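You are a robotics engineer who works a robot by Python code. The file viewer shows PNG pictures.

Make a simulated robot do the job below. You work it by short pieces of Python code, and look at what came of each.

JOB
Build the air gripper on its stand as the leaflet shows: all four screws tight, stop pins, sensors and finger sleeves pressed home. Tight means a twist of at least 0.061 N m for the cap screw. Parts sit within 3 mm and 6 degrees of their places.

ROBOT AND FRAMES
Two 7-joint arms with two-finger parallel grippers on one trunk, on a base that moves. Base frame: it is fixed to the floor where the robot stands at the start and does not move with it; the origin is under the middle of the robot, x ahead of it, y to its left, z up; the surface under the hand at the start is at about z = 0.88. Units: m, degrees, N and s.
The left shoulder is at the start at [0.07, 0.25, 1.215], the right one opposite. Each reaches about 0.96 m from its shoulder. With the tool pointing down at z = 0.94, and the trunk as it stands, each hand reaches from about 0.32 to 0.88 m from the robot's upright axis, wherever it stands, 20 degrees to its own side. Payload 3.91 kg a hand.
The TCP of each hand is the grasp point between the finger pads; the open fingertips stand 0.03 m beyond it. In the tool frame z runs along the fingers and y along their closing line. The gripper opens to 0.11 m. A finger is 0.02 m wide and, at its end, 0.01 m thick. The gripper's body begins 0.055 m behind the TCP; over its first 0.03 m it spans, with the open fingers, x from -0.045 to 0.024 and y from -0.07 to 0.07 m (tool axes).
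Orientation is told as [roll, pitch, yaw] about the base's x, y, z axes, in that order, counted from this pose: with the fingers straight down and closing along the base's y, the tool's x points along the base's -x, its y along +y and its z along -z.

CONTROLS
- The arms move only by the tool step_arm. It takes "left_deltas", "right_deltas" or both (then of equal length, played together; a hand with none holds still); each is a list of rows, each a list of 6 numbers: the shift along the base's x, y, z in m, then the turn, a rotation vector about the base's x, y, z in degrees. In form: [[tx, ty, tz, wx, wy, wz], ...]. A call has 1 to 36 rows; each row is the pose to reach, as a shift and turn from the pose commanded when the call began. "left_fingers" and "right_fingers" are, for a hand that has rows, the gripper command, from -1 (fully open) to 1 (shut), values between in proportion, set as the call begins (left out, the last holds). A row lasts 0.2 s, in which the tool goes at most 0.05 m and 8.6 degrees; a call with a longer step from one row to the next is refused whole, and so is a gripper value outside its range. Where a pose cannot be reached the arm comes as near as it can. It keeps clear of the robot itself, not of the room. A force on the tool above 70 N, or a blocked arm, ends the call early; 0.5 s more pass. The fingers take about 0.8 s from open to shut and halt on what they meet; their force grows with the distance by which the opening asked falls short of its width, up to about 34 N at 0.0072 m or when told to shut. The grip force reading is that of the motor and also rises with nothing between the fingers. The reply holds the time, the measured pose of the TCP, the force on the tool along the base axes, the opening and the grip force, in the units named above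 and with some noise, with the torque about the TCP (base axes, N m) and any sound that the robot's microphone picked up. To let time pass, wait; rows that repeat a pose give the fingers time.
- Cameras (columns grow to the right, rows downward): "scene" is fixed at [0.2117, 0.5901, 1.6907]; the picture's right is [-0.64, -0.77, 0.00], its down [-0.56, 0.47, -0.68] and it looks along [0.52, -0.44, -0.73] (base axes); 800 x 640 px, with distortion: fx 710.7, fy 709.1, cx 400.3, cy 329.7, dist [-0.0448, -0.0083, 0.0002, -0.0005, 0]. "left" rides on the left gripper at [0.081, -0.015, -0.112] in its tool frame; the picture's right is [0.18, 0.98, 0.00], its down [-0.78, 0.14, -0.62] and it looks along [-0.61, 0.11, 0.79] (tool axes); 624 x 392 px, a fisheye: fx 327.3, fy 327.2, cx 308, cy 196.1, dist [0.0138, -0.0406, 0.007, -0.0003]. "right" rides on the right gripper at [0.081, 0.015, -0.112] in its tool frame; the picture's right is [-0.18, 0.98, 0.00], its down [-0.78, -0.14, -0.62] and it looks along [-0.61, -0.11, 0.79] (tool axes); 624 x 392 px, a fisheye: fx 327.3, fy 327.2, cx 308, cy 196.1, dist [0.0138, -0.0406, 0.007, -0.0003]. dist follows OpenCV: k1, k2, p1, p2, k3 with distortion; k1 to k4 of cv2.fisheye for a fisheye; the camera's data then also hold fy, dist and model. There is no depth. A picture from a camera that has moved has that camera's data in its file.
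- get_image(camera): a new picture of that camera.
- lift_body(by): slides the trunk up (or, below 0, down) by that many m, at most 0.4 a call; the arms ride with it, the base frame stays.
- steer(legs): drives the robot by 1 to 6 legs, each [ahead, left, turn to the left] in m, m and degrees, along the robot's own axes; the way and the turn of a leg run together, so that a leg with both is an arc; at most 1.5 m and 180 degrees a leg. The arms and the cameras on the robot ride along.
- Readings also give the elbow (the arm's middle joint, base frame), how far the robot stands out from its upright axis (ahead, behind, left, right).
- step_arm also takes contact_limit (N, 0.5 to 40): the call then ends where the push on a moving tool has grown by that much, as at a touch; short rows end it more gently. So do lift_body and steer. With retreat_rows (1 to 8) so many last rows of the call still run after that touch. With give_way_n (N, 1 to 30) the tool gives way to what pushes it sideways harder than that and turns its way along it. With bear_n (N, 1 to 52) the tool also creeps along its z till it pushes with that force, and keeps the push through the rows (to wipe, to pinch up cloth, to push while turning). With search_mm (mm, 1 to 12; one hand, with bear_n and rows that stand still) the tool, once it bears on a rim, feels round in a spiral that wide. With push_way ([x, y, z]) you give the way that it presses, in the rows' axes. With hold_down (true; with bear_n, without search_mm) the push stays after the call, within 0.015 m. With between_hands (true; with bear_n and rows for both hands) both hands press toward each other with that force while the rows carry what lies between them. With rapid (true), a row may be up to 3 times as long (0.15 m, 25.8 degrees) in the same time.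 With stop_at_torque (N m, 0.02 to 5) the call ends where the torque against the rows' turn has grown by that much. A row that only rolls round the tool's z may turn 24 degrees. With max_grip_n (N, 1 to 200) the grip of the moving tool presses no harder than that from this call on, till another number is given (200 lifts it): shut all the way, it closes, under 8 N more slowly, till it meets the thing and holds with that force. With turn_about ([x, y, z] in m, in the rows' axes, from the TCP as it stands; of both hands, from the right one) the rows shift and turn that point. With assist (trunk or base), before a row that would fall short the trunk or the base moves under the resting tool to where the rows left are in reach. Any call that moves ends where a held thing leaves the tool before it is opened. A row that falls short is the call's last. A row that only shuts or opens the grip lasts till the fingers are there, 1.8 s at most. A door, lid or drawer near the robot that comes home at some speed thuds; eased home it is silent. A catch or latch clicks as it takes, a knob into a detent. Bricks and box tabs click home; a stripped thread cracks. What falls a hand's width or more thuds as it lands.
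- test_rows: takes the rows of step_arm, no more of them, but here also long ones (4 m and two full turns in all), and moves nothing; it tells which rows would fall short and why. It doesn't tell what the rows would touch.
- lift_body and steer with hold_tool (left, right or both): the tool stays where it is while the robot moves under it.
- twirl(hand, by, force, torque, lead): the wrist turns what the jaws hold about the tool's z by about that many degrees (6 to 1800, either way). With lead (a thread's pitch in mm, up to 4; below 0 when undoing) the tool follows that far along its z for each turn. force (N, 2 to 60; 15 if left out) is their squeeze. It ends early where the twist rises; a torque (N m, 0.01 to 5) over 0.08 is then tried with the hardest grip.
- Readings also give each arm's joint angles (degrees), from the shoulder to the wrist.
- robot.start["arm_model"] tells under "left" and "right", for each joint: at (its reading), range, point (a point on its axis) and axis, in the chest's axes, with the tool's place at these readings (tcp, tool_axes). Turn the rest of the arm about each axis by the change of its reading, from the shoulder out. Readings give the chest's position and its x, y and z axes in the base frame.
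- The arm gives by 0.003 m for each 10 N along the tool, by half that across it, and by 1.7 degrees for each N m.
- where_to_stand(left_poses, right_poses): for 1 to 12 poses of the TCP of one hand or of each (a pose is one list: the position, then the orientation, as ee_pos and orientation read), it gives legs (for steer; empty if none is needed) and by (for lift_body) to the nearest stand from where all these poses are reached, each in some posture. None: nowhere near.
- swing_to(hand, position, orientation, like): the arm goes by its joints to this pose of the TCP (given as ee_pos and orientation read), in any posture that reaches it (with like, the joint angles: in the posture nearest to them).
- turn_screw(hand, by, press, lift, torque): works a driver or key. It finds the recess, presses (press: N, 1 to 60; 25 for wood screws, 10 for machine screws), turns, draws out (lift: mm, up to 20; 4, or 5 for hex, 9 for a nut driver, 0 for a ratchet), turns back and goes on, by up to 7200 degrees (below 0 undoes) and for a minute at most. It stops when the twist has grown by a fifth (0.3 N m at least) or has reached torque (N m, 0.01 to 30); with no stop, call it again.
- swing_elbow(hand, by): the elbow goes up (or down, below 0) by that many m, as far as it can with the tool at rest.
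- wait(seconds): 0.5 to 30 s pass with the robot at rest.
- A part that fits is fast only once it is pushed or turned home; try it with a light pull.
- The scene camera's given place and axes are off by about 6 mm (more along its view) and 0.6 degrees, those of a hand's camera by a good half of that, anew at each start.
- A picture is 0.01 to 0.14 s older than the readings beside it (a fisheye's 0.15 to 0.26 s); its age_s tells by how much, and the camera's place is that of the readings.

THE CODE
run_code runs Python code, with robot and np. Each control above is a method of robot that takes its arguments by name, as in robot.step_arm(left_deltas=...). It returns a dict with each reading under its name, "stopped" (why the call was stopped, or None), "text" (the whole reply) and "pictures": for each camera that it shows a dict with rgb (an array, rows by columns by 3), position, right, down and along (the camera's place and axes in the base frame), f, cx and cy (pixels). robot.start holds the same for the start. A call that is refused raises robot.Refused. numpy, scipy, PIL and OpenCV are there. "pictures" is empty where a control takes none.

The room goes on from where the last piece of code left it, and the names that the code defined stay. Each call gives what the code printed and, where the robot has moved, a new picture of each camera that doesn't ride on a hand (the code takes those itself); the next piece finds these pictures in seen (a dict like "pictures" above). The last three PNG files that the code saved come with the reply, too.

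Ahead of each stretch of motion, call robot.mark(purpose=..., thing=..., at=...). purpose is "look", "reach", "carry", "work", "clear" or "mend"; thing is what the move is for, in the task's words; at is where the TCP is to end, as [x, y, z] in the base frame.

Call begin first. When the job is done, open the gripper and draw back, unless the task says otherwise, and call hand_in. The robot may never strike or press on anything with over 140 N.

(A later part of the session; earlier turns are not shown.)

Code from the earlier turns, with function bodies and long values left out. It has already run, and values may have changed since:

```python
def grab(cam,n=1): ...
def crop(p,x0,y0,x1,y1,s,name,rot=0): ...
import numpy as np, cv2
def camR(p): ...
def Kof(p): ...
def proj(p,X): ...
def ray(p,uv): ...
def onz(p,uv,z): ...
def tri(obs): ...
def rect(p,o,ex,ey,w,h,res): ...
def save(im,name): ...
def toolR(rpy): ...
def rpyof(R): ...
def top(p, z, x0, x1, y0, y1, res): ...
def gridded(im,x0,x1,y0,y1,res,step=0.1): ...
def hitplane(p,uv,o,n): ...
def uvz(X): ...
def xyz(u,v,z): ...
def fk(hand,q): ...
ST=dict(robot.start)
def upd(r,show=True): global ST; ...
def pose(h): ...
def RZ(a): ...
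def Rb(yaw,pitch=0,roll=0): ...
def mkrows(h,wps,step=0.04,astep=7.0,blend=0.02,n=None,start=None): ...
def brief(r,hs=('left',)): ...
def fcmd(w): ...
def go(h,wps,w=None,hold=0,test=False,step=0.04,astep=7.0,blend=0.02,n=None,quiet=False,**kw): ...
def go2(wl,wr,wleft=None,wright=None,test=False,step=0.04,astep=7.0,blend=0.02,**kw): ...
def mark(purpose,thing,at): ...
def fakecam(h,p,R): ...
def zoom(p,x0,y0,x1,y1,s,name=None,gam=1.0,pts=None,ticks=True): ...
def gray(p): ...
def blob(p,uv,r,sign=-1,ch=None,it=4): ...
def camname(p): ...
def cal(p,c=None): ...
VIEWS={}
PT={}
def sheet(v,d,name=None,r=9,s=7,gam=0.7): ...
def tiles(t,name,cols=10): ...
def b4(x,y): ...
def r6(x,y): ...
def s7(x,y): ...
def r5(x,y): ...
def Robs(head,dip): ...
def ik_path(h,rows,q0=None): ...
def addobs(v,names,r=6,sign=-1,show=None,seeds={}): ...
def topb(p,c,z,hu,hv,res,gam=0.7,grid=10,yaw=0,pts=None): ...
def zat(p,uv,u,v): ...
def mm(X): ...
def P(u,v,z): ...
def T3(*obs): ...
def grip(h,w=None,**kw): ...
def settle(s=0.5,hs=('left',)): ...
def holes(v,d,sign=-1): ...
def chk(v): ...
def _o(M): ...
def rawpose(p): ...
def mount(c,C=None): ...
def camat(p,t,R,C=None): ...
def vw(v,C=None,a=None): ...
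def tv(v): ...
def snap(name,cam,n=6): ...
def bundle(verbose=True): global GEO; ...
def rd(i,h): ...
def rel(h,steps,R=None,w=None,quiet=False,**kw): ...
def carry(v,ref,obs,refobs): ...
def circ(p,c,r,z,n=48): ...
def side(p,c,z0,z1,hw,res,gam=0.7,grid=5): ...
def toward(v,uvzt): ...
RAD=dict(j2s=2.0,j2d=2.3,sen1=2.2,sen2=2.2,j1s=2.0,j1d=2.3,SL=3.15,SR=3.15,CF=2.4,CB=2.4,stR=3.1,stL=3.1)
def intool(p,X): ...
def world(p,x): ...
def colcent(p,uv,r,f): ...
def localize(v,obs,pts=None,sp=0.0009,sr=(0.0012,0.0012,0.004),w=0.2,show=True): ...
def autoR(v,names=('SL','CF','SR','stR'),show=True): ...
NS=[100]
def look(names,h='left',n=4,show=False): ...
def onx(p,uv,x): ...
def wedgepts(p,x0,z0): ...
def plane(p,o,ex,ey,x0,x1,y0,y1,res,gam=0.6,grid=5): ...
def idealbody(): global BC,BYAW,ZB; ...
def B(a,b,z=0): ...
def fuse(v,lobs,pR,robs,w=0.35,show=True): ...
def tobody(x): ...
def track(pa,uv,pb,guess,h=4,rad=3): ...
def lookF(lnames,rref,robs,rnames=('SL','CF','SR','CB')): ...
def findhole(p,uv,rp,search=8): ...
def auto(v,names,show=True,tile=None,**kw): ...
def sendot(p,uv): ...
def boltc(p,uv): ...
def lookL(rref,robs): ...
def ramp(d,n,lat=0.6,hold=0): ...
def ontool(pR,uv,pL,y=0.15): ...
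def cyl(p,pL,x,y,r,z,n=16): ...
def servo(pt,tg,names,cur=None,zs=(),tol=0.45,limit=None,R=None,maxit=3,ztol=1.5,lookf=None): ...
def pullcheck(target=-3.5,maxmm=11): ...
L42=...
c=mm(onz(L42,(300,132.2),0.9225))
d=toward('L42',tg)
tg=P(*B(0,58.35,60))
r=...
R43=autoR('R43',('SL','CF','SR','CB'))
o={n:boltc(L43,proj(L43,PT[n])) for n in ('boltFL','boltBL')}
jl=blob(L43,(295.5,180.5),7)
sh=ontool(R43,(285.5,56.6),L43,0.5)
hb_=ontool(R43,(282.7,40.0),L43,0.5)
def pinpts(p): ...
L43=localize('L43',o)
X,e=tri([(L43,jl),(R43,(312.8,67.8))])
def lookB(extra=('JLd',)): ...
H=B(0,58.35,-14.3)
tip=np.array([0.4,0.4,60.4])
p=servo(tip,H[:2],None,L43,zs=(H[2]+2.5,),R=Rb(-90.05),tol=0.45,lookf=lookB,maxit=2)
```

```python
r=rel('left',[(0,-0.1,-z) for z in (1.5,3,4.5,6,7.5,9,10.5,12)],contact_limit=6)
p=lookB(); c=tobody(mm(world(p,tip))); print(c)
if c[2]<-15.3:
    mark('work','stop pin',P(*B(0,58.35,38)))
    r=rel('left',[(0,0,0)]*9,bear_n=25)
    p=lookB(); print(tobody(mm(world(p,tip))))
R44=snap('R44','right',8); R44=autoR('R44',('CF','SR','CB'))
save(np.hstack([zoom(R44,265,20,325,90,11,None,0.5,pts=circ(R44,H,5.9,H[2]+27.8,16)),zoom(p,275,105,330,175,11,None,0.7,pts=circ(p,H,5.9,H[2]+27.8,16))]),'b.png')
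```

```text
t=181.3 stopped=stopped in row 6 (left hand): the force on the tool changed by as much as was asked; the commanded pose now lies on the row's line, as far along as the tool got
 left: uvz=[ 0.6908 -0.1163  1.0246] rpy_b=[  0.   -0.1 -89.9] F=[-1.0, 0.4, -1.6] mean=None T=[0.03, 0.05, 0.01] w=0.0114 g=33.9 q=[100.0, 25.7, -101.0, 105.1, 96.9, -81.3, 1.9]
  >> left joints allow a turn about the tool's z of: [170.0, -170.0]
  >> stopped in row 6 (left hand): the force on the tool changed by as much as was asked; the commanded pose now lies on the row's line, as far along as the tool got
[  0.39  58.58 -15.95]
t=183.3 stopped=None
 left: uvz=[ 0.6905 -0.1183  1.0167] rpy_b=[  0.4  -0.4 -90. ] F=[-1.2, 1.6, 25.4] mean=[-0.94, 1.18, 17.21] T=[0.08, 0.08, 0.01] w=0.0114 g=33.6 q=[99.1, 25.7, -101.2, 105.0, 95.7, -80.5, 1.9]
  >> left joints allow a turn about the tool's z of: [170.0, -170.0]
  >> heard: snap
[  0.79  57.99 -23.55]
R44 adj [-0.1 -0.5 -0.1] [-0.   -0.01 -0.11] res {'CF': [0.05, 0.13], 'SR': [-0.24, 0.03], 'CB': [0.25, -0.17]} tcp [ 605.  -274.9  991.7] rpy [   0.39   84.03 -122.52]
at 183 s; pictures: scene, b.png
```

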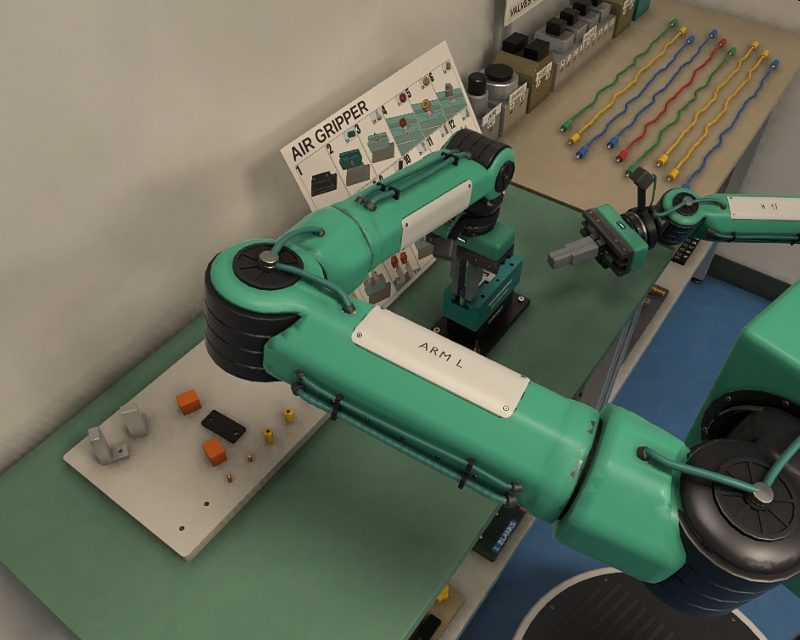

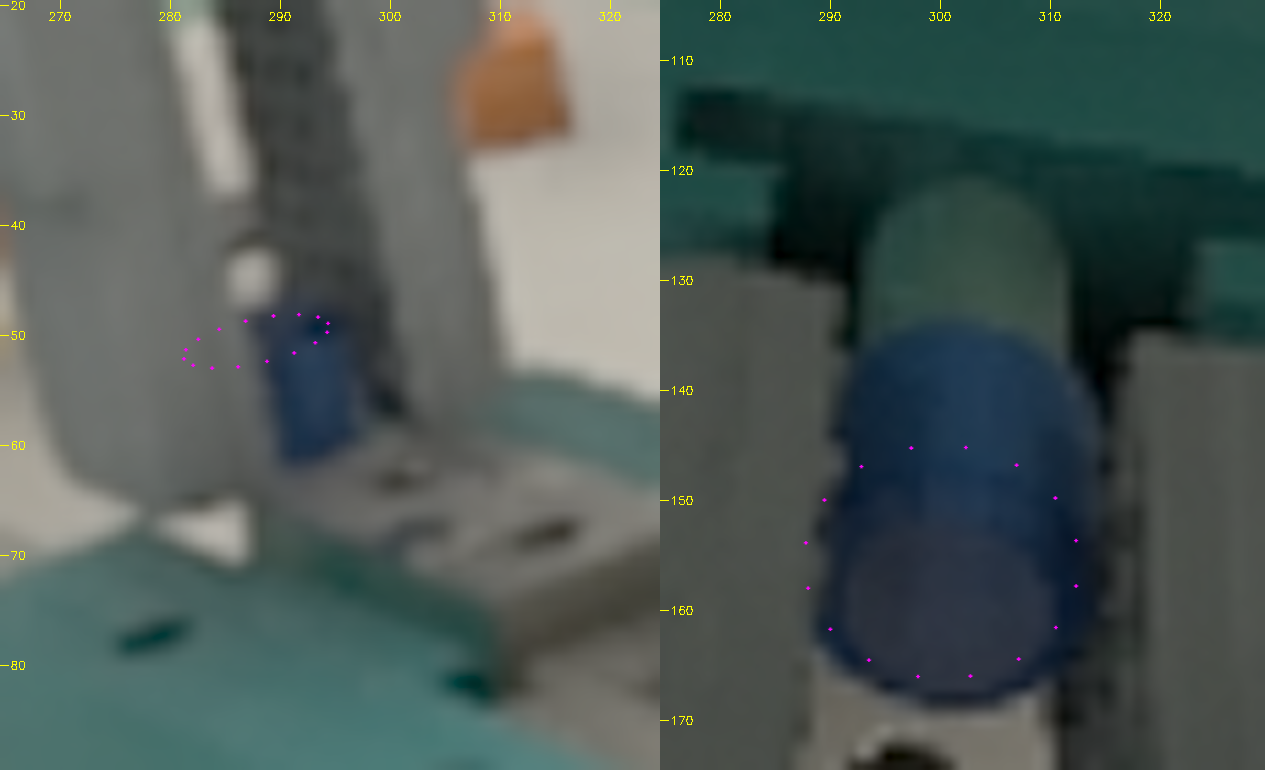

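```python
import inspect
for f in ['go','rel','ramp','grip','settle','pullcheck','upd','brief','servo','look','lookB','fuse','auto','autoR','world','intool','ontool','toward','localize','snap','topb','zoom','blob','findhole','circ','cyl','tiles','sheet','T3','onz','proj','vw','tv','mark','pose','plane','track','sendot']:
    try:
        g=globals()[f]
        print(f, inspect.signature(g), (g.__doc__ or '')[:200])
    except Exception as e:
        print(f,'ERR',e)
print(ST.keys())
print(pose('left'))
print(list(VIEWS.keys()))
print({k:np.round(mm(v),1) if np.abs(v).max()<5 else np.round(v,1) for k,v in PT.items()})
```

```text
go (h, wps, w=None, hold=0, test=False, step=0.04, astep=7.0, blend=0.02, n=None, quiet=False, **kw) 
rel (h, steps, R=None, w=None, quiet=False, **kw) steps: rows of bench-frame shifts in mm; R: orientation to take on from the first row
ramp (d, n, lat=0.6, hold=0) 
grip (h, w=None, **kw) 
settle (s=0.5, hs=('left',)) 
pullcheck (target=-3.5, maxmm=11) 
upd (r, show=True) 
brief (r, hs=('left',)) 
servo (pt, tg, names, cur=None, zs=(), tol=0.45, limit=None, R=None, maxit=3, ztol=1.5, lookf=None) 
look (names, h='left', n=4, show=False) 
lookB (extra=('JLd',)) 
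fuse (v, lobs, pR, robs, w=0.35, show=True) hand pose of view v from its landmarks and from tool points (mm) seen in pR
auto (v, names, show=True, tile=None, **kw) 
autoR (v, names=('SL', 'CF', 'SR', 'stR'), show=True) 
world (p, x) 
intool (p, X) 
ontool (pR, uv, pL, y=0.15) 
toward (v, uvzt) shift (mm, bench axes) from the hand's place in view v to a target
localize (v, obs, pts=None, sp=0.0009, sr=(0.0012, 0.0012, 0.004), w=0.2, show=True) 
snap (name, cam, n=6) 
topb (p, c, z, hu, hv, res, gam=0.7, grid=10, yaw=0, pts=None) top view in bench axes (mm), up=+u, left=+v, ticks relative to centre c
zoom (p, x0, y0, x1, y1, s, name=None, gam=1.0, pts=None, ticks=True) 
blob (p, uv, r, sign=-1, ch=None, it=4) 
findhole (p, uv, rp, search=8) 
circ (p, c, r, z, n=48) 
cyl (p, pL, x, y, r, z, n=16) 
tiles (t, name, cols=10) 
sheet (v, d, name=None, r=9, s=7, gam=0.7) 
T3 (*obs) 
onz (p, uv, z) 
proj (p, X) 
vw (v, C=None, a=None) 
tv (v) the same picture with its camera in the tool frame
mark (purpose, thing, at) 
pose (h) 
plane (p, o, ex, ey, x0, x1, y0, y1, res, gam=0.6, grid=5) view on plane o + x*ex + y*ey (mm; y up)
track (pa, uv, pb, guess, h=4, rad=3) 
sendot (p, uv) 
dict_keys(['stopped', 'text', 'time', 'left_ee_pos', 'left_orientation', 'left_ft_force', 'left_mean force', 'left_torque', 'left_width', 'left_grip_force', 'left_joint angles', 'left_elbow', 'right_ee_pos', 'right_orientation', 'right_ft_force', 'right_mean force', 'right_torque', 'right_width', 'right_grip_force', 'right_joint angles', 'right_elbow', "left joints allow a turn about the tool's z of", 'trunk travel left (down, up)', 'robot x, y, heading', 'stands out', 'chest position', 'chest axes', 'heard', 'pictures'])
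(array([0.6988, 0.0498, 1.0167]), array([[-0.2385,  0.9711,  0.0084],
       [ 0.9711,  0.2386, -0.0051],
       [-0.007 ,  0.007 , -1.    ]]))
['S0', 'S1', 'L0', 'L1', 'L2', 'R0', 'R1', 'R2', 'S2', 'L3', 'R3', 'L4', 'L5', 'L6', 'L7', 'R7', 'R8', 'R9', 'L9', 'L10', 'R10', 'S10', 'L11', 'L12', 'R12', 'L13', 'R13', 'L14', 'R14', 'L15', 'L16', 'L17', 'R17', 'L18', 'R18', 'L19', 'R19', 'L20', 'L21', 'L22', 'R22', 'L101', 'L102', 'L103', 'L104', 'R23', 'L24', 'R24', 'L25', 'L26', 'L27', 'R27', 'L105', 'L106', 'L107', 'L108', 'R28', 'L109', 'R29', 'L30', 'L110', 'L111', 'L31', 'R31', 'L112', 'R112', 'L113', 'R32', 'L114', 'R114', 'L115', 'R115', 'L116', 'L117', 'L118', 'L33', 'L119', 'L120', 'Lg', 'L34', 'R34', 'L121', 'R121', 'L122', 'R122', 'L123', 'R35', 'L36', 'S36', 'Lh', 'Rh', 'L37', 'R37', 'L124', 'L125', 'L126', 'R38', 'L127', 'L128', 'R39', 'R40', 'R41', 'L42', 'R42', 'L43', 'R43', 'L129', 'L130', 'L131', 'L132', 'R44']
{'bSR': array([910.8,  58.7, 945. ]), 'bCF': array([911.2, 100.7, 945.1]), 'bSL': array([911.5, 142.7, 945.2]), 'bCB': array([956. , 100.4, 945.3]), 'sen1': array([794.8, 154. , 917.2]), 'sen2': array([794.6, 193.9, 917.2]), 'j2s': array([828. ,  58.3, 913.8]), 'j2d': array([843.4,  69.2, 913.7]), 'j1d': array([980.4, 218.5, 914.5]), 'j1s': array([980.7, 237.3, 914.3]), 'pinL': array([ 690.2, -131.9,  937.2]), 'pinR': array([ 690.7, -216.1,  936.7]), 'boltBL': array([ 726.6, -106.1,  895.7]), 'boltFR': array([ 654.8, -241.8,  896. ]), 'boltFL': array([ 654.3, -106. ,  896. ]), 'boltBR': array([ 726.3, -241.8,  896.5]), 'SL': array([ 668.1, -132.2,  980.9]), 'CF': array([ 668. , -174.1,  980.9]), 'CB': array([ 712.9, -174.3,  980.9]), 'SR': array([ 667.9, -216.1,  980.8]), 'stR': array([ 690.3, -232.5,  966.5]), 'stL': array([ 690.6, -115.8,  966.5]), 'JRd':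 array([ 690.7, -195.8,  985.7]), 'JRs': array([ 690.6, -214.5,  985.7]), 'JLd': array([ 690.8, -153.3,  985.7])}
at 183 s; pictures: none, as the robot has not moved
```

```python
print(ST['left_ft_force'],ST['left_mean force'], mm(pose('left')[0]))
print(ramp(11.5,4,hold=2))
mark('work','stop pin',P(690.5,-118,1029))
r=rel('left',[(0,0,4),(0,0,8),(0,0,11),(0,0,12.3),(0,0,12.3),(0,0,12.3),(0,0,12.3)])
print(ST['left_mean force'])
```

```text
[-1.2, 1.6, 25.4] [-0.94, 1.18, 17.21] [ 690.5 -118.3 1016.7]
Traceback (most recent call last):
  File "code90", line 2, in <module>
    print(ramp(11.5,4,hold=2))
          ~~~~^^^^^^^^^^^^^^^
  File "code77", line 5, in ramp
    return [(d[0]*a,d[1]*a,d[2]*b) for a,b in zip(k,s)]+[tuple(d)]*hold
             ~^^^
TypeError: 'float' object is not subscriptable
at 183 s; pictures: none, as the robot has not moved
```

```python
mark('work','stop pin',P(690.5,-118,1029))
r=rel('left',[(0,0,4),(0,0,8),(0,0,11),(0,0,12.3),(0,0,12.3),(0,0,12.3),(0,0,12.3)])
print(ST['left_mean force'])
```

```text
t=184.8 stopped=None
 left: uvz=[ 0.6907 -0.1184  1.0169] rpy_b=[  0.2  -0.3 -90. ] F=[0.8, -0.9, -3.9] mean=[0.46, -1.49, -2.95] T=[-0.09, -0.05, 0.03] w=0.0114 g=34.0 q=[99.1, 25.8, -101.0, 105.4, 95.8, -80.8, 2.2]
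  >> left joints allow a turn about the tool's z of: [170.0, -170.0]
[0.46, -1.49, -2.95]
at 185 s; pictures: scene
```

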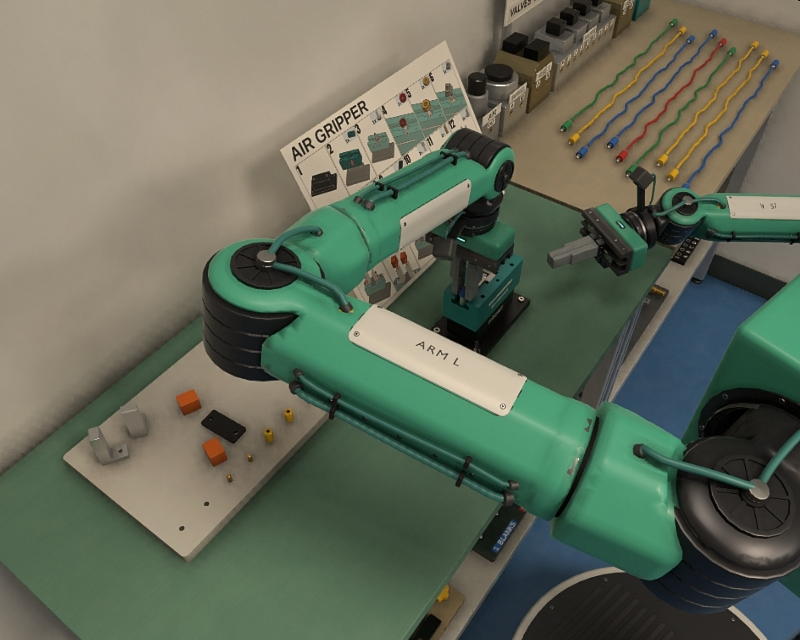

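```python
for n in ['L2','L10','L15','L20','L25','L30','L33','L36','Lg','Lh']:
    p=vw(n)
    print(n, np.round(mm(p['position']),0), np.round(proj(p,P(857,216,897)),0), p['rgb'].shape)
ims=[]
for n in ['L2','L10','L15','L20','L25','L30','L33','L36']:
    ims.append(topb(vw(n),(857,216),898,45,30,0.2,gam=0.5))
print(type(ims[0]), getattr(ims[0],'shape',None), getattr(ims[0],'size',None))
tiles(ims,'cov',cols=4)
```

```text
L2 [ 734.  196. 1180.] [335. 111.] (392, 624, 3)
L10 [ 762.  141. 1091.] [389. 144.] (392, 624, 3)
L15 [ 798.  264. 1058.] [197.  77.] (392, 624, 3)
L20 [ 802.  330. 1062.] [98. 63.] (392, 624, 3)
L25 [ 843.  391. 1076.] [343. 227.] (392, 624, 3)
L30 [ 895.  120. 1075.] [135. -70.] (392, 624, 3)
L33 [ 971.  310. 1075.] [115. 118.] (392, 624, 3)
L36 [ 783.  393. 1081.] [360. 237.] (392, 624, 3)
Lg [ 781.  393. 1056.] [362. 259.] (392, 624, 3)
Lh [ 781.  392. 1083.] [358. 233.] (392, 624, 3)
<class 'numpy.ndarray'> (449, 300, 3) 404100
Traceback (most recent call last):
  File "code92", line 8, in <module>
    tiles(ims,'cov',cols=4)
    ~~~~~^^^^^^^^^^^^^^^^^^
ValueError: unknown file extension:
at 185 s; pictures: none, as the robot has not moved
```

```python
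tiles(ims,'cov.png',cols=4)
```

```text
at 185 s; pictures: cov.png
```

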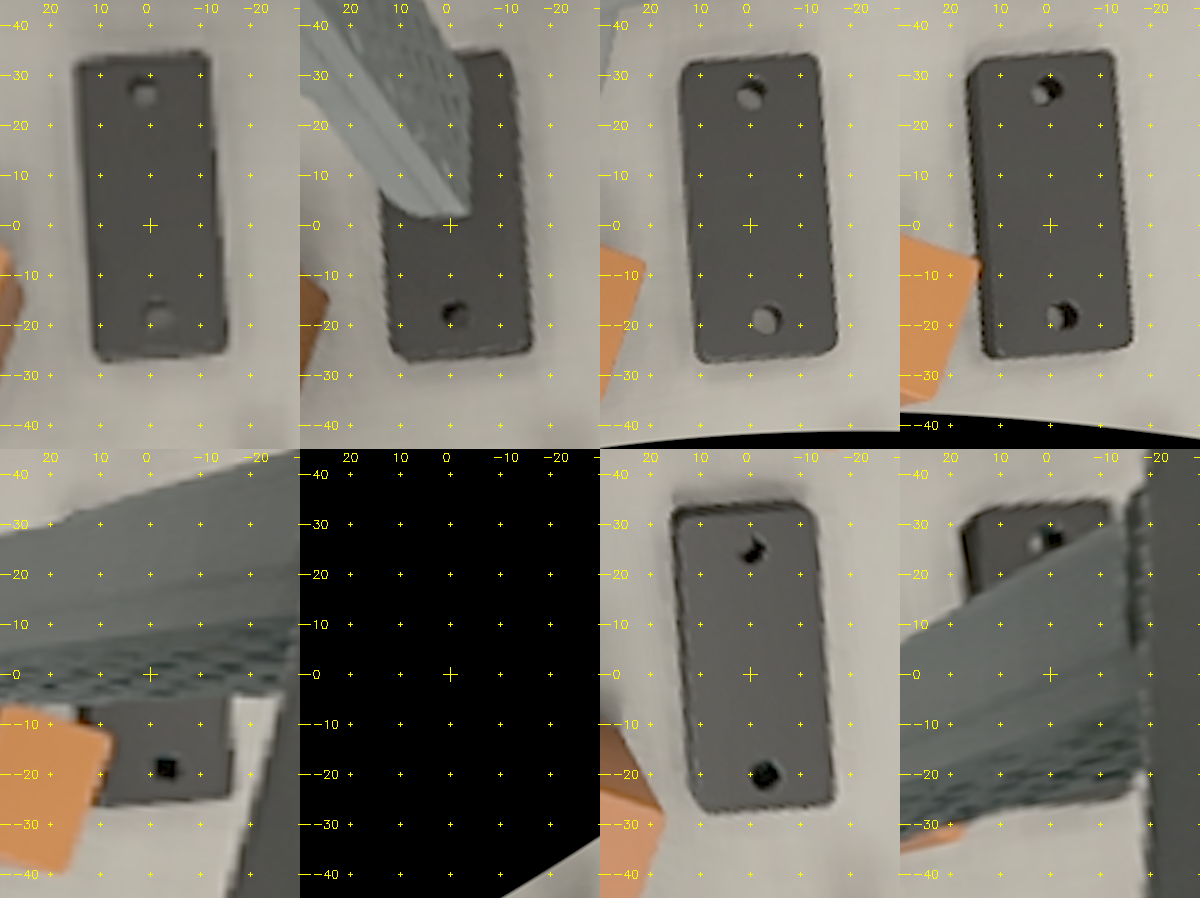

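```python
ims=[]
for n in ['L2','L15','L20','L33']:
    ims.append(topb(vw(n),(870,230),915,85,55,0.33,gam=0.7))
tiles(ims,'cov.png',cols=4)
obs={}
for nm,c in (('cvB',(857+26,216.2)),('cvF',(857-18.9,213.4))):
    o=[]
    for n in ['L2','L15','L20','L33']:
        p=vw(n); uv=proj(p,P(c[0],c[1],899.5))
        print(nm,n,np.round(uv,1))
t=[]
for n in ['L2','L15','L20','L33']:
    t.append(topb(vw(n),(860.5,214.9),899.8,36,18,0.1,gam=0.5,grid=5,yaw=3.7))
tiles(t,'cov2.png',cols=4)
```

```text
cvB L2 [334.6 136.8]
cvB L15 [194.6 122.7]
cvB L20 [ 99.6 104.7]
cvB L33 [146.8 121.9]
cvF L2 [332.   93.2]
cvF L15 [192.6  43.4]
cvF L20 [91. 34.]
cvF L33 [ 91.5 121.7]
at 185 s; pictures: cov.png, cov2.png
```

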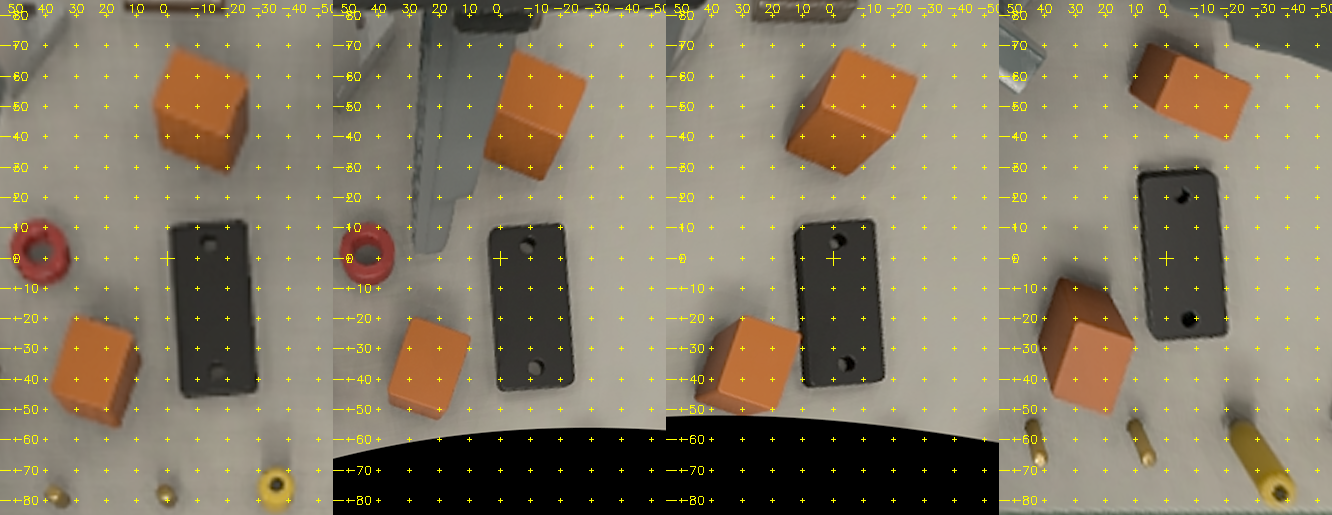

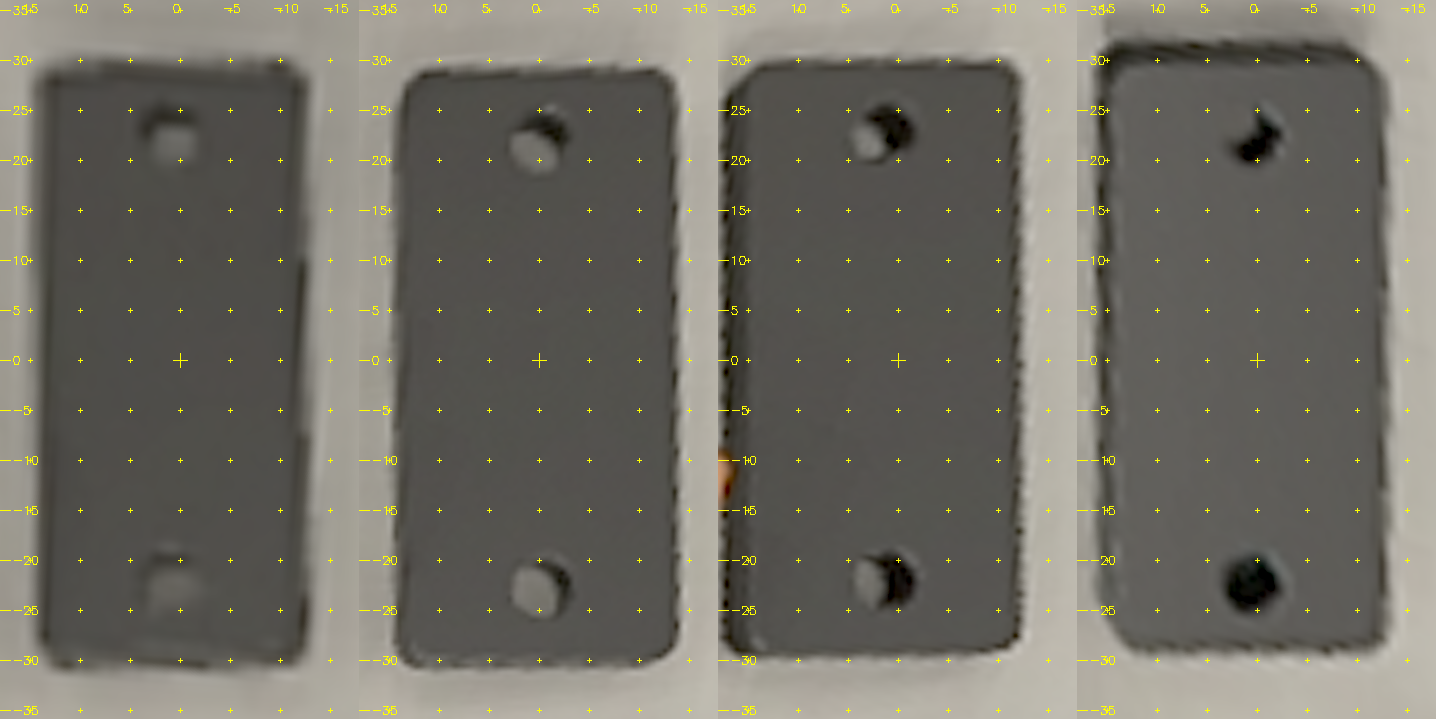

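```python
mark('clear','stop pin',P(690.5,-118,1050))
r=rel('left',[(0,0,-1),(0,0,-1),(0,0,3),(0,0,20)],w=0.026,quiet=True)
mark('reach','cover plate',P(860.5,215.3,952))
r=go('left',[(P(692,-112,1056),None),(P(760,50,1055),None),(P(855,205,990),Rb(-86.5)),(P(860.5,215.3,952),Rb(-86.5))],w=0.067,hold=3)
p=snap('L44','left'); pR=snap('R45','right')
zoom(vw('L44'),150,20,470,280,4,'a.png',gam=0.7,pts=[proj(vw('L44'),PT[k]) for k in('sen1','sen2')]+[proj(vw('L44'),P(860.5+s*22.46,215.3+s*1.37,899.5)) for s in(-1,1)])
zoom(vw('R45'),160,40,480,280,4,'b.png',gam=0.7)
```

```text
t=190.8 stopped=None
 left: uvz=[0.8615 0.2126 0.9481] rpy_b=[ -0.1   0.1 -86.5] F=[0.0, 0.0, -0.4] mean=[0.16, -0.13, -0.05] T=[0.02, 0.01, -0.01] w=0.0669 g=0.1 q=[93.3, 58.6, -104.5, 89.9, 91.7, -78.3, -41.7]
  >> left joints allow a turn about the tool's z of: [130.0, -210.0]
at 191 s; pictures: scene, a.png, b.png
```

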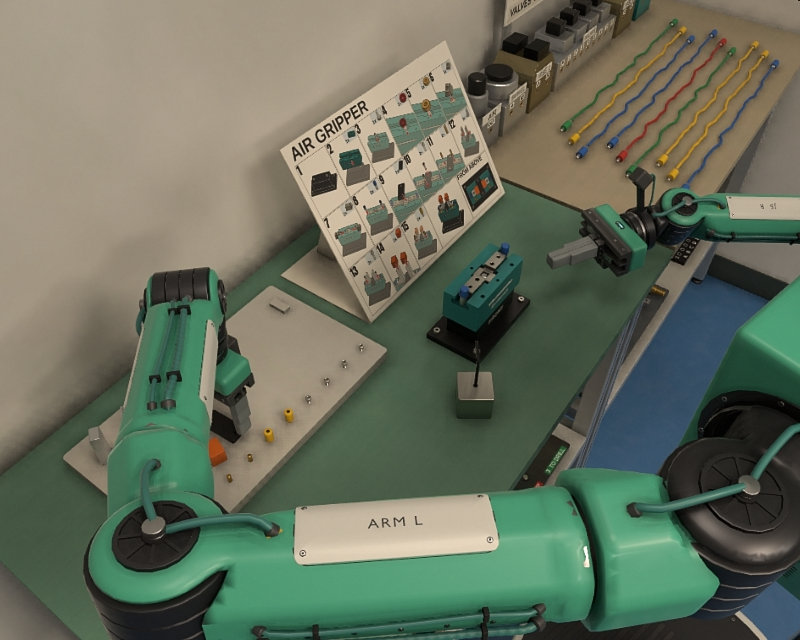

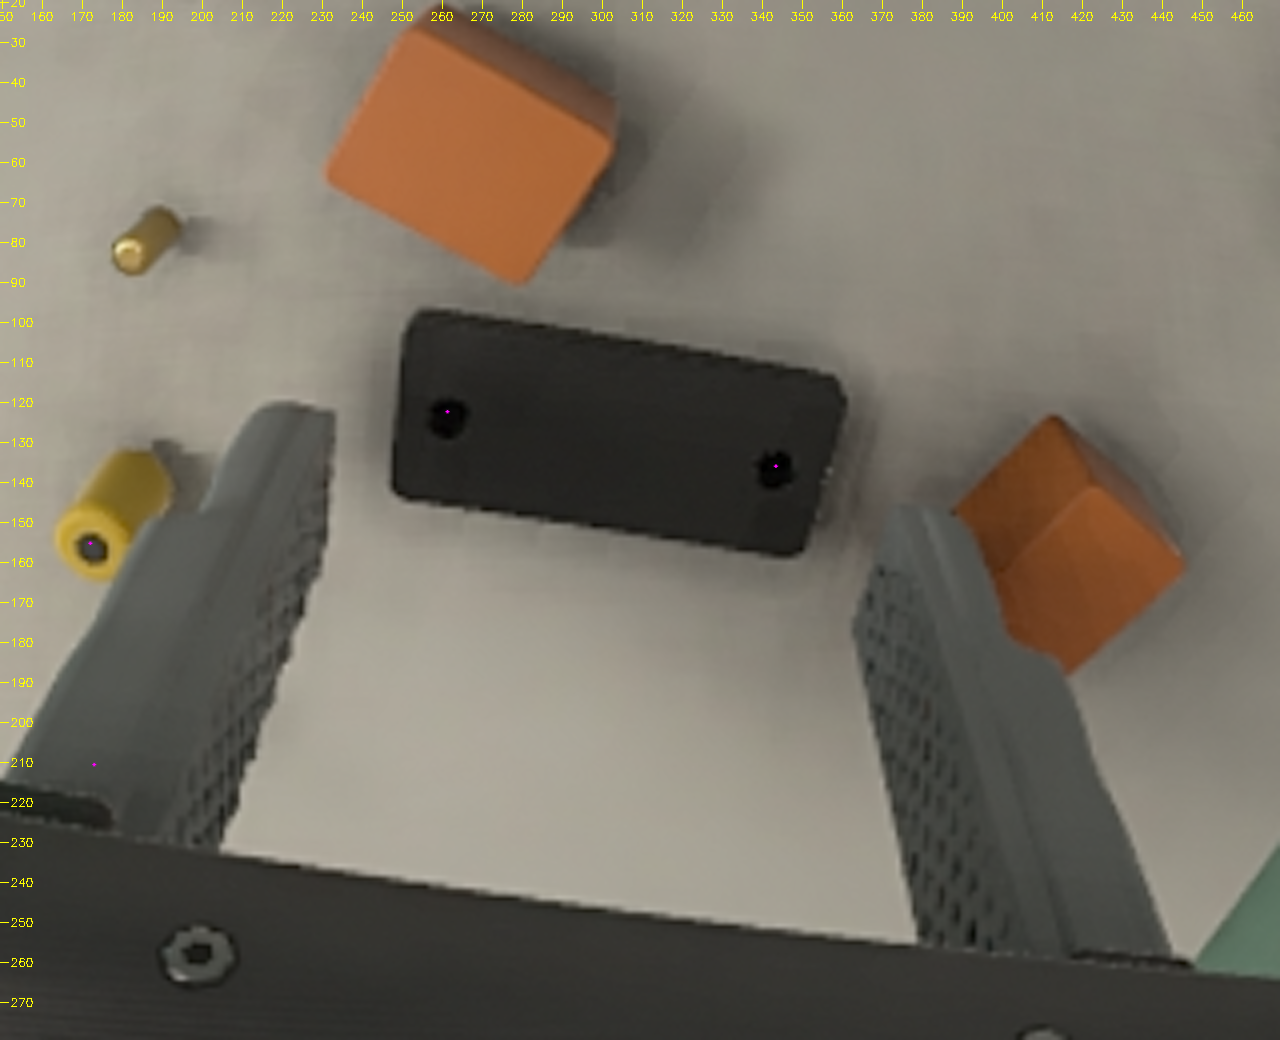

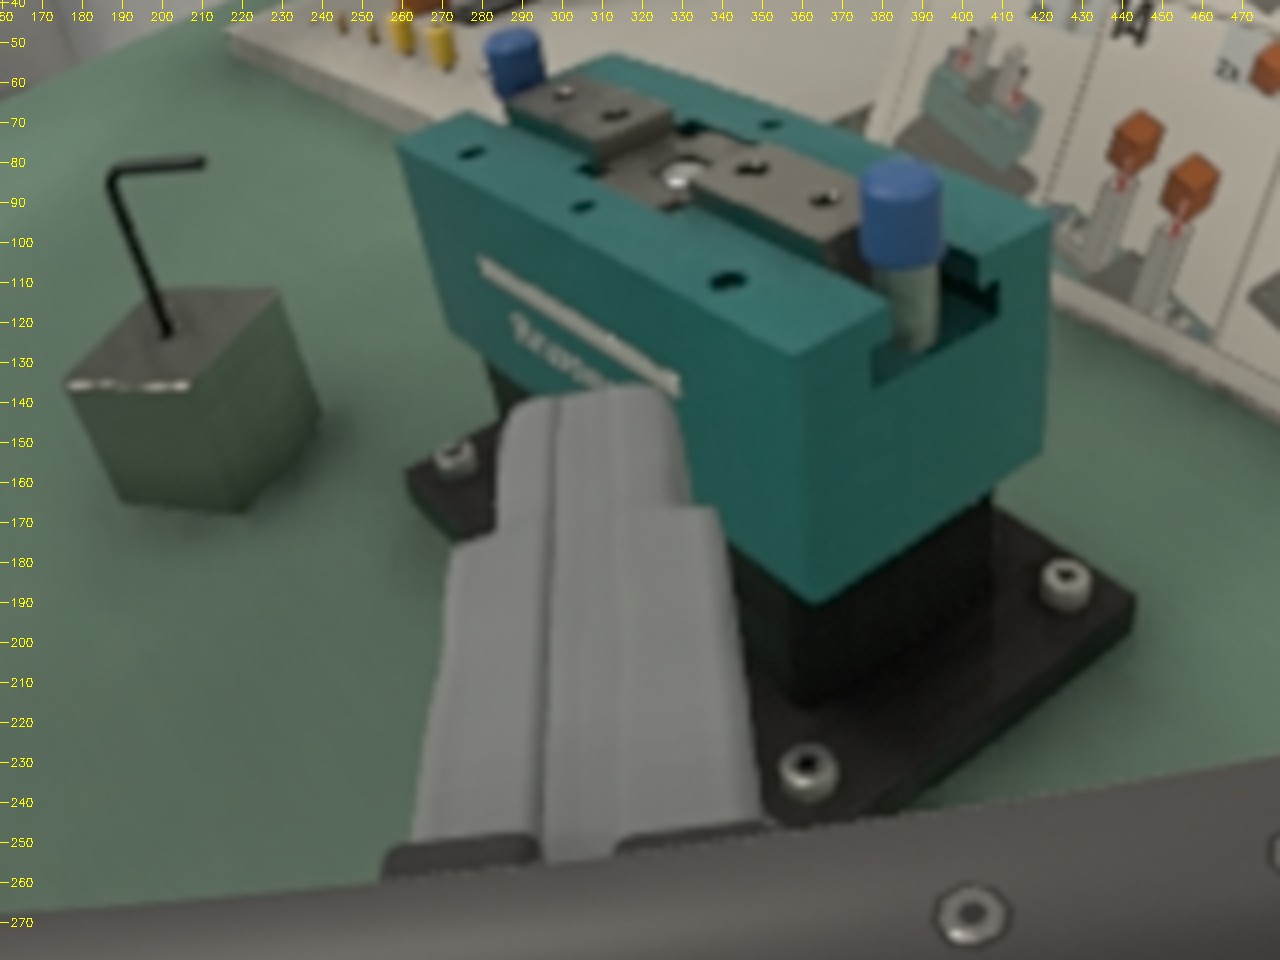

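```python
p=vw('L44')
print(blob(p,(261.5,124),5), blob(p,(343.3,137),5), sendot(p,(172.5,156.5)))
PT['cvF']=P(860.5-22.42,215.3-1.37,899.5);PT['cvB']=P(860.5+22.42,215.3+1.37,899.5)
RAD['cvF']=RAD['cvB']=RAD['CF']*6/4.8
print(RAD)
a=blob(p,(261.5,124),5); b=blob(p,(343.3,137),5); s=sendot(p,(172.5,156.5))
print(a,b,s)
```

```text
[261.5186 123.9495] [343.3204 137.1539] [172.7941 156.6568]
{'j2s': 2.0, 'j2d': 2.3, 'sen1': 2.2, 'sen2': 2.2, 'j1s': 2.0, 'j1d': 2.3, 'SL': 3.15, 'SR': 3.15, 'CF': 2.4, 'CB': 2.4, 'stR': 3.1, 'stL': 3.1, 'boltFL': 1.9, 'boltBL': 1.9, 'JRd': 3.1, 'JRs': 2.5, 'JLd': 3.1, 'JLs': 2.5, 'cvF': 3.0, 'cvB': 3.0}
[261.5186 123.9495] [343.3204 137.1539] [172.7941 156.6568]
at 191 s; pictures: none, as the robot has not moved
```

```python
x=localize('L44',{'cvF':a,'cvB':b,'sen2':s})
p=vw('L44')
print(toward('L44',(860.5,215.3,894.8+31.3+0.6)))
print(intool(p,PT['cvF']),intool(p,PT['cvB']))
print(mm(onz(p,a,0.8995)),mm(onz(p,b,0.8995)))
save(topb(p,(860.5,215.3),899.5,40,22,0.08,gam=0.45,grid=5,yaw=3.5),'a.png')
```

```text
L44 adj [-0.2  0.9  0.3] [ 0.   0.  -0.1] res {'cvF': [0.11, -0.14], 'cvB': [-0.04, 0.06], 'sen2': [-0.07, 0.06]} tcp [860.2 214.1 948.9] rpy [ -0.17   0.15 -86.43]
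[  0.3   1.2 -22.2]
[  1.09 -21.93  49.5 ] [ 1.03 22.99 49.37]
[838.  213.8 899.5] [882.9 216.7 899.5]
at 191 s; pictures: a.png
```

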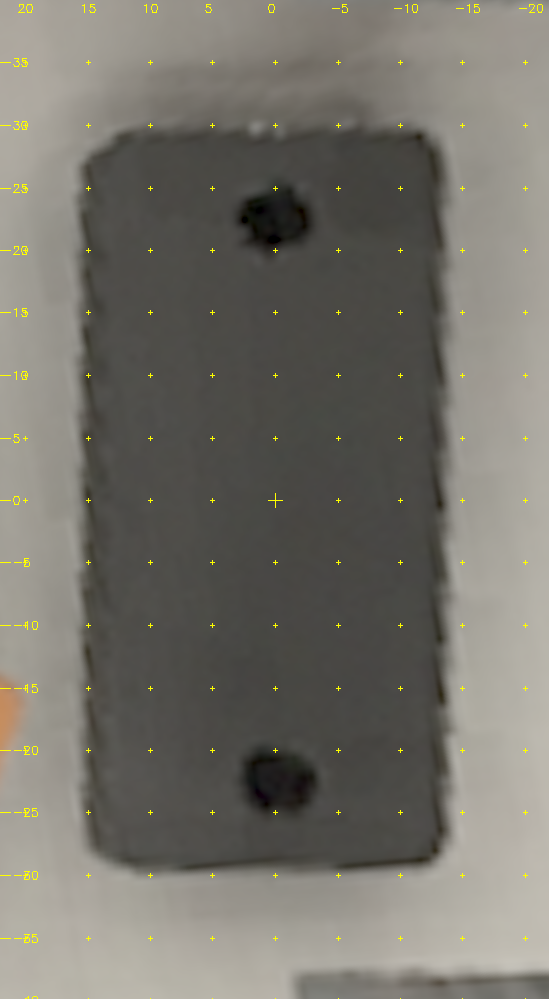

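```python
mark('reach','cover plate',P(860.5,215.3,926.5))
r=rel('left',ramp((0.4,1.4,-22.4),4,hold=3))
p=snap('L45','left'); p=vw('L45')
a=blob(p,proj(p,PT['cvF']),5); b=blob(p,proj(p,PT['cvB']),5)
print(a,b)
localize('L45',{'cvF':a,'cvB':b})
p=vw('L45')
print(intool(p,PT['cvF']),intool(p,PT['cvB']))
zoom(p,150,60,470,280,4,'a.png',gam=0.7,pts=[a,b])
```

```text
t=192.3 stopped=None
 left: uvz=[0.8601 0.2147 0.928 ] rpy_b=[ -0.1   0.1 -86.5] F=[-0.7, -0.8, 0.5] mean=[0.04, 0.14, 0.0] T=[-0.02, -0.01, 0.0] w=0.0669 g=0.1 q=[92.7, 58.1, -106.6, 89.2, 91.6, -75.7, -41.9]
  >> left joints allow a turn about the tool's z of: [130.0, -210.0]
[256.3891 142.3819] [346.0986 158.1168]
L45 adj [ 0.2 -0.8  1. ] [-0.    0.02  0.54] res {'cvF': [-0.06, 0.22], 'cvB': [0.07, -0.19]} tcp [860.1 214.8 928.9] rpy [ -0.12   0.2  -85.72]
[  0.63 -22.    29.43] [ 0.02 22.92 29.33]
at 192 s; pictures: scene, a.png
```

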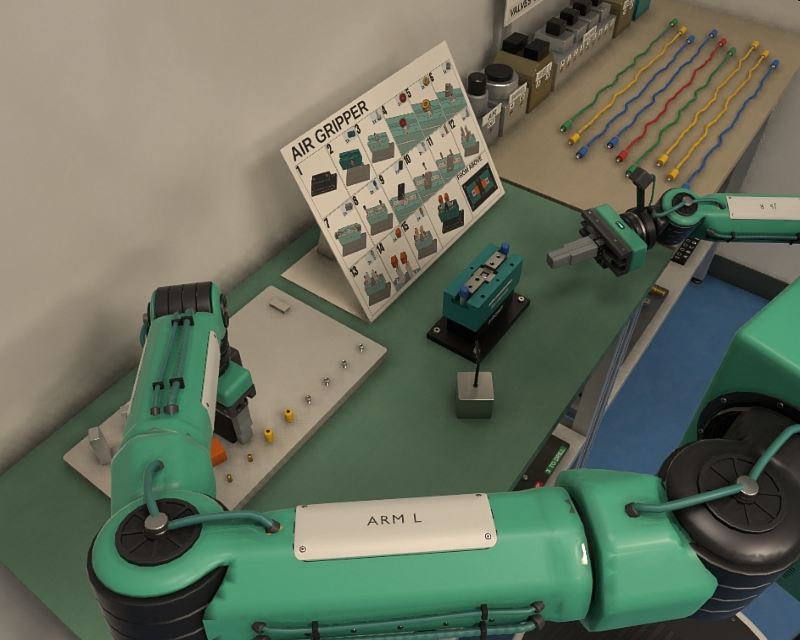

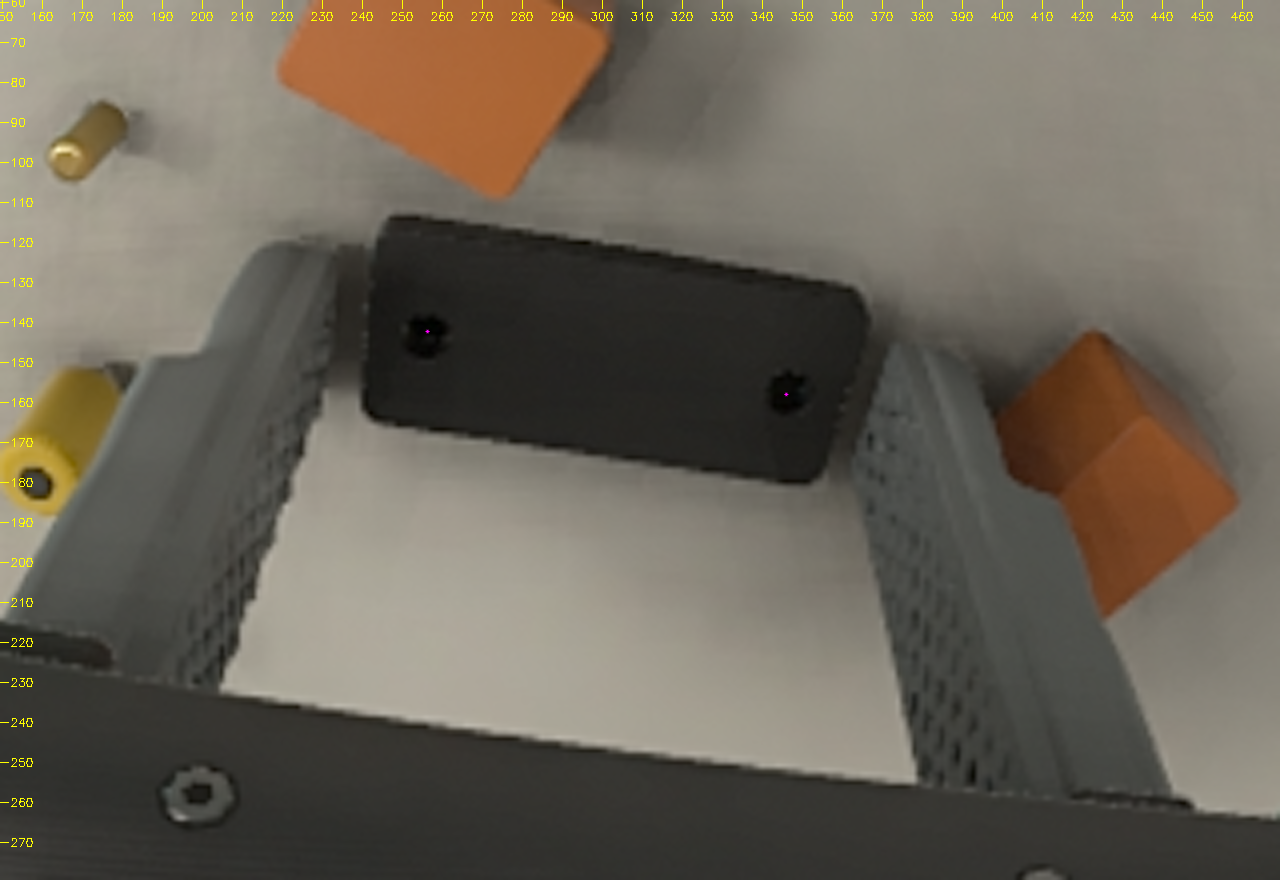

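```python
r=rel('left',[(0,0.3,-2.6),(0,0.3,-2.6),(0,0.3,-2.6)],contact_limit=6)
if ST['left_mean force'][2]<4:
    r=grip('left')
    print(ST['left_width'],ST['left_ft_force'])
p=snap('L46','left'); p=vw('L46')
zoom(p,150,60,470,280,4,'a.png',gam=0.7)
```

```text
t=193.1 stopped=None
 left: uvz=[0.8604 0.2154 0.9267] rpy_b=[  0.    0.1 -86.5] F=[0.9, -0.5, 1.8] mean=[-0.1, 0.23, 0.91] T=[0.01, -0.09, 0.02] w=0.067 g=0.2 q=[92.4, 58.2, -106.6, 89.2, 91.4, -75.4, -42.0]
  >> left joints allow a turn about the tool's z of: [130.0, -210.0]
t=194.3 stopped=None
 left: uvz=[0.8601 0.2151 0.9267] rpy_b=[  0.    0.  -86.5] F=[-0.4, -0.7, 2.8] mean=[0.28, 0.32, 2.79] T=[-0.03, -0.06, -0.01] w=0.0594 g=34.6 q=[92.4, 58.2, -106.5, 89.2, 91.4, -75.4, -42.0]
  >> left joints allow a turn about the tool's z of: [130.0, -210.0]
0.0594 [-0.4, -0.7, 2.8]
at 194 s; pictures: scene, a.png
```

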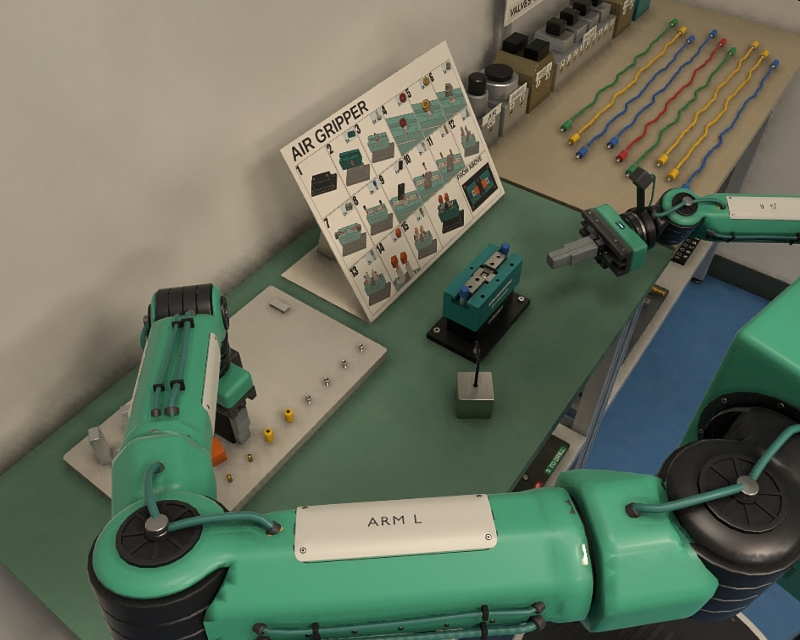

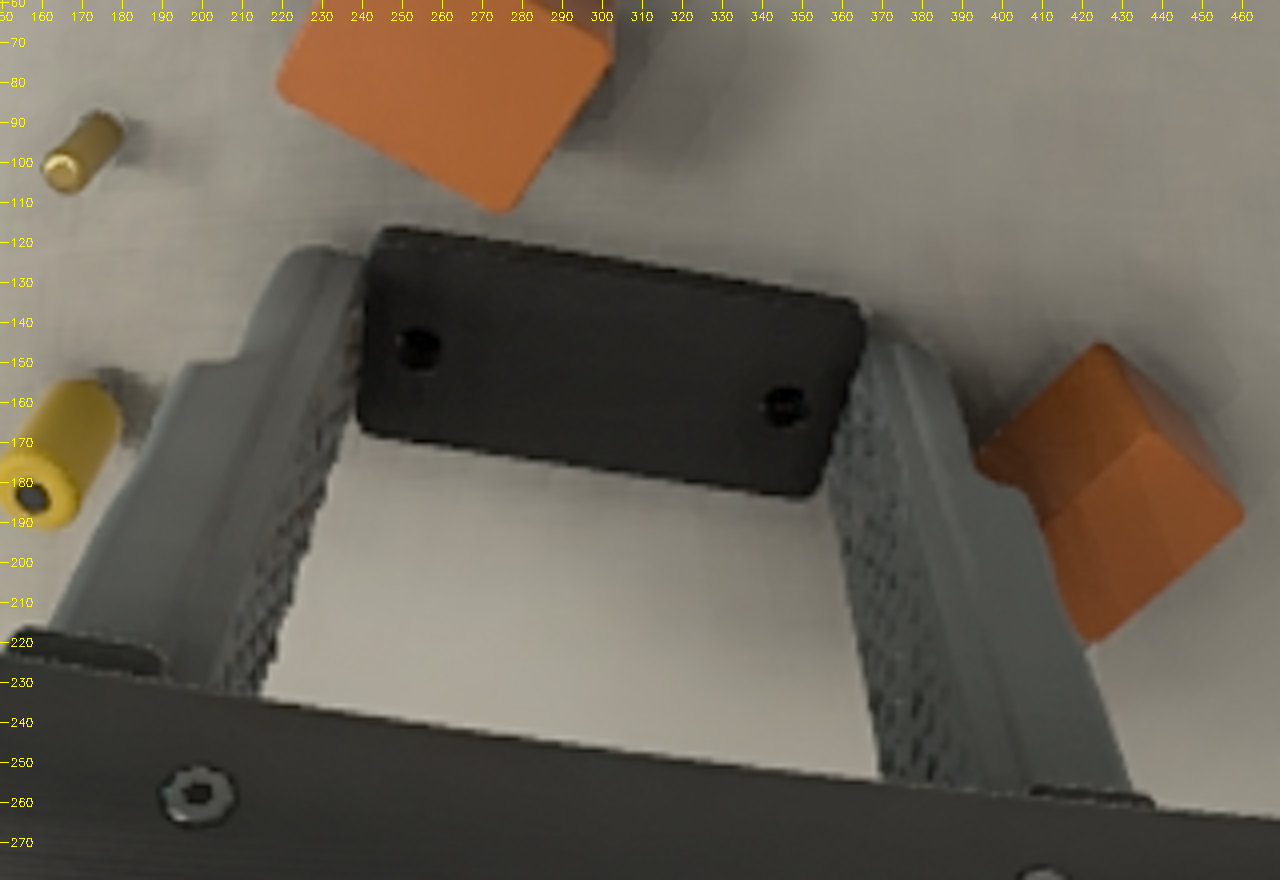

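```python
mark('carry','cover plate',P(690.5,-174.2,1012.2))
r=go('left',[(P(860,215,975),None),(P(770,50,1050),Rb(-89)),(P(695,-160,1050),Rb(-90.15)),(P(690.5,-174.2,1040),Rb(-90.15)),(P(690.5,-174.2,1024),Rb(-90.15))],hold=3)
snap('L47','left'); snap('R47','right')
p=vw('L47')
zoom(p,170,0,450,240,4,'a.png',gam=0.6,pts=[proj(p,PT[k]) for k in('SL','boltFL','boltBL','JLd')])
zoom(vw('R47'),240,20,440,160,6,'b.png',gam=0.6)
```

```text
t=198.6 stopped=None
 left: uvz=[ 0.6902 -0.1736  1.023 ] rpy_b=[  0.1   0.4 -90. ] F=[0.0, 0.3, -0.4] mean=[-0.04, 0.06, -0.1] T=[-0.01, 0.02, 0.0] w=0.0594 g=33.9 q=[98.2, 17.7, -99.3, 97.9, 96.6, -82.6, 3.0]
  >> left joints allow a turn about the tool's z of: [170.0, -170.0]
at 199 s; pictures: scene, a.png, b.png
```

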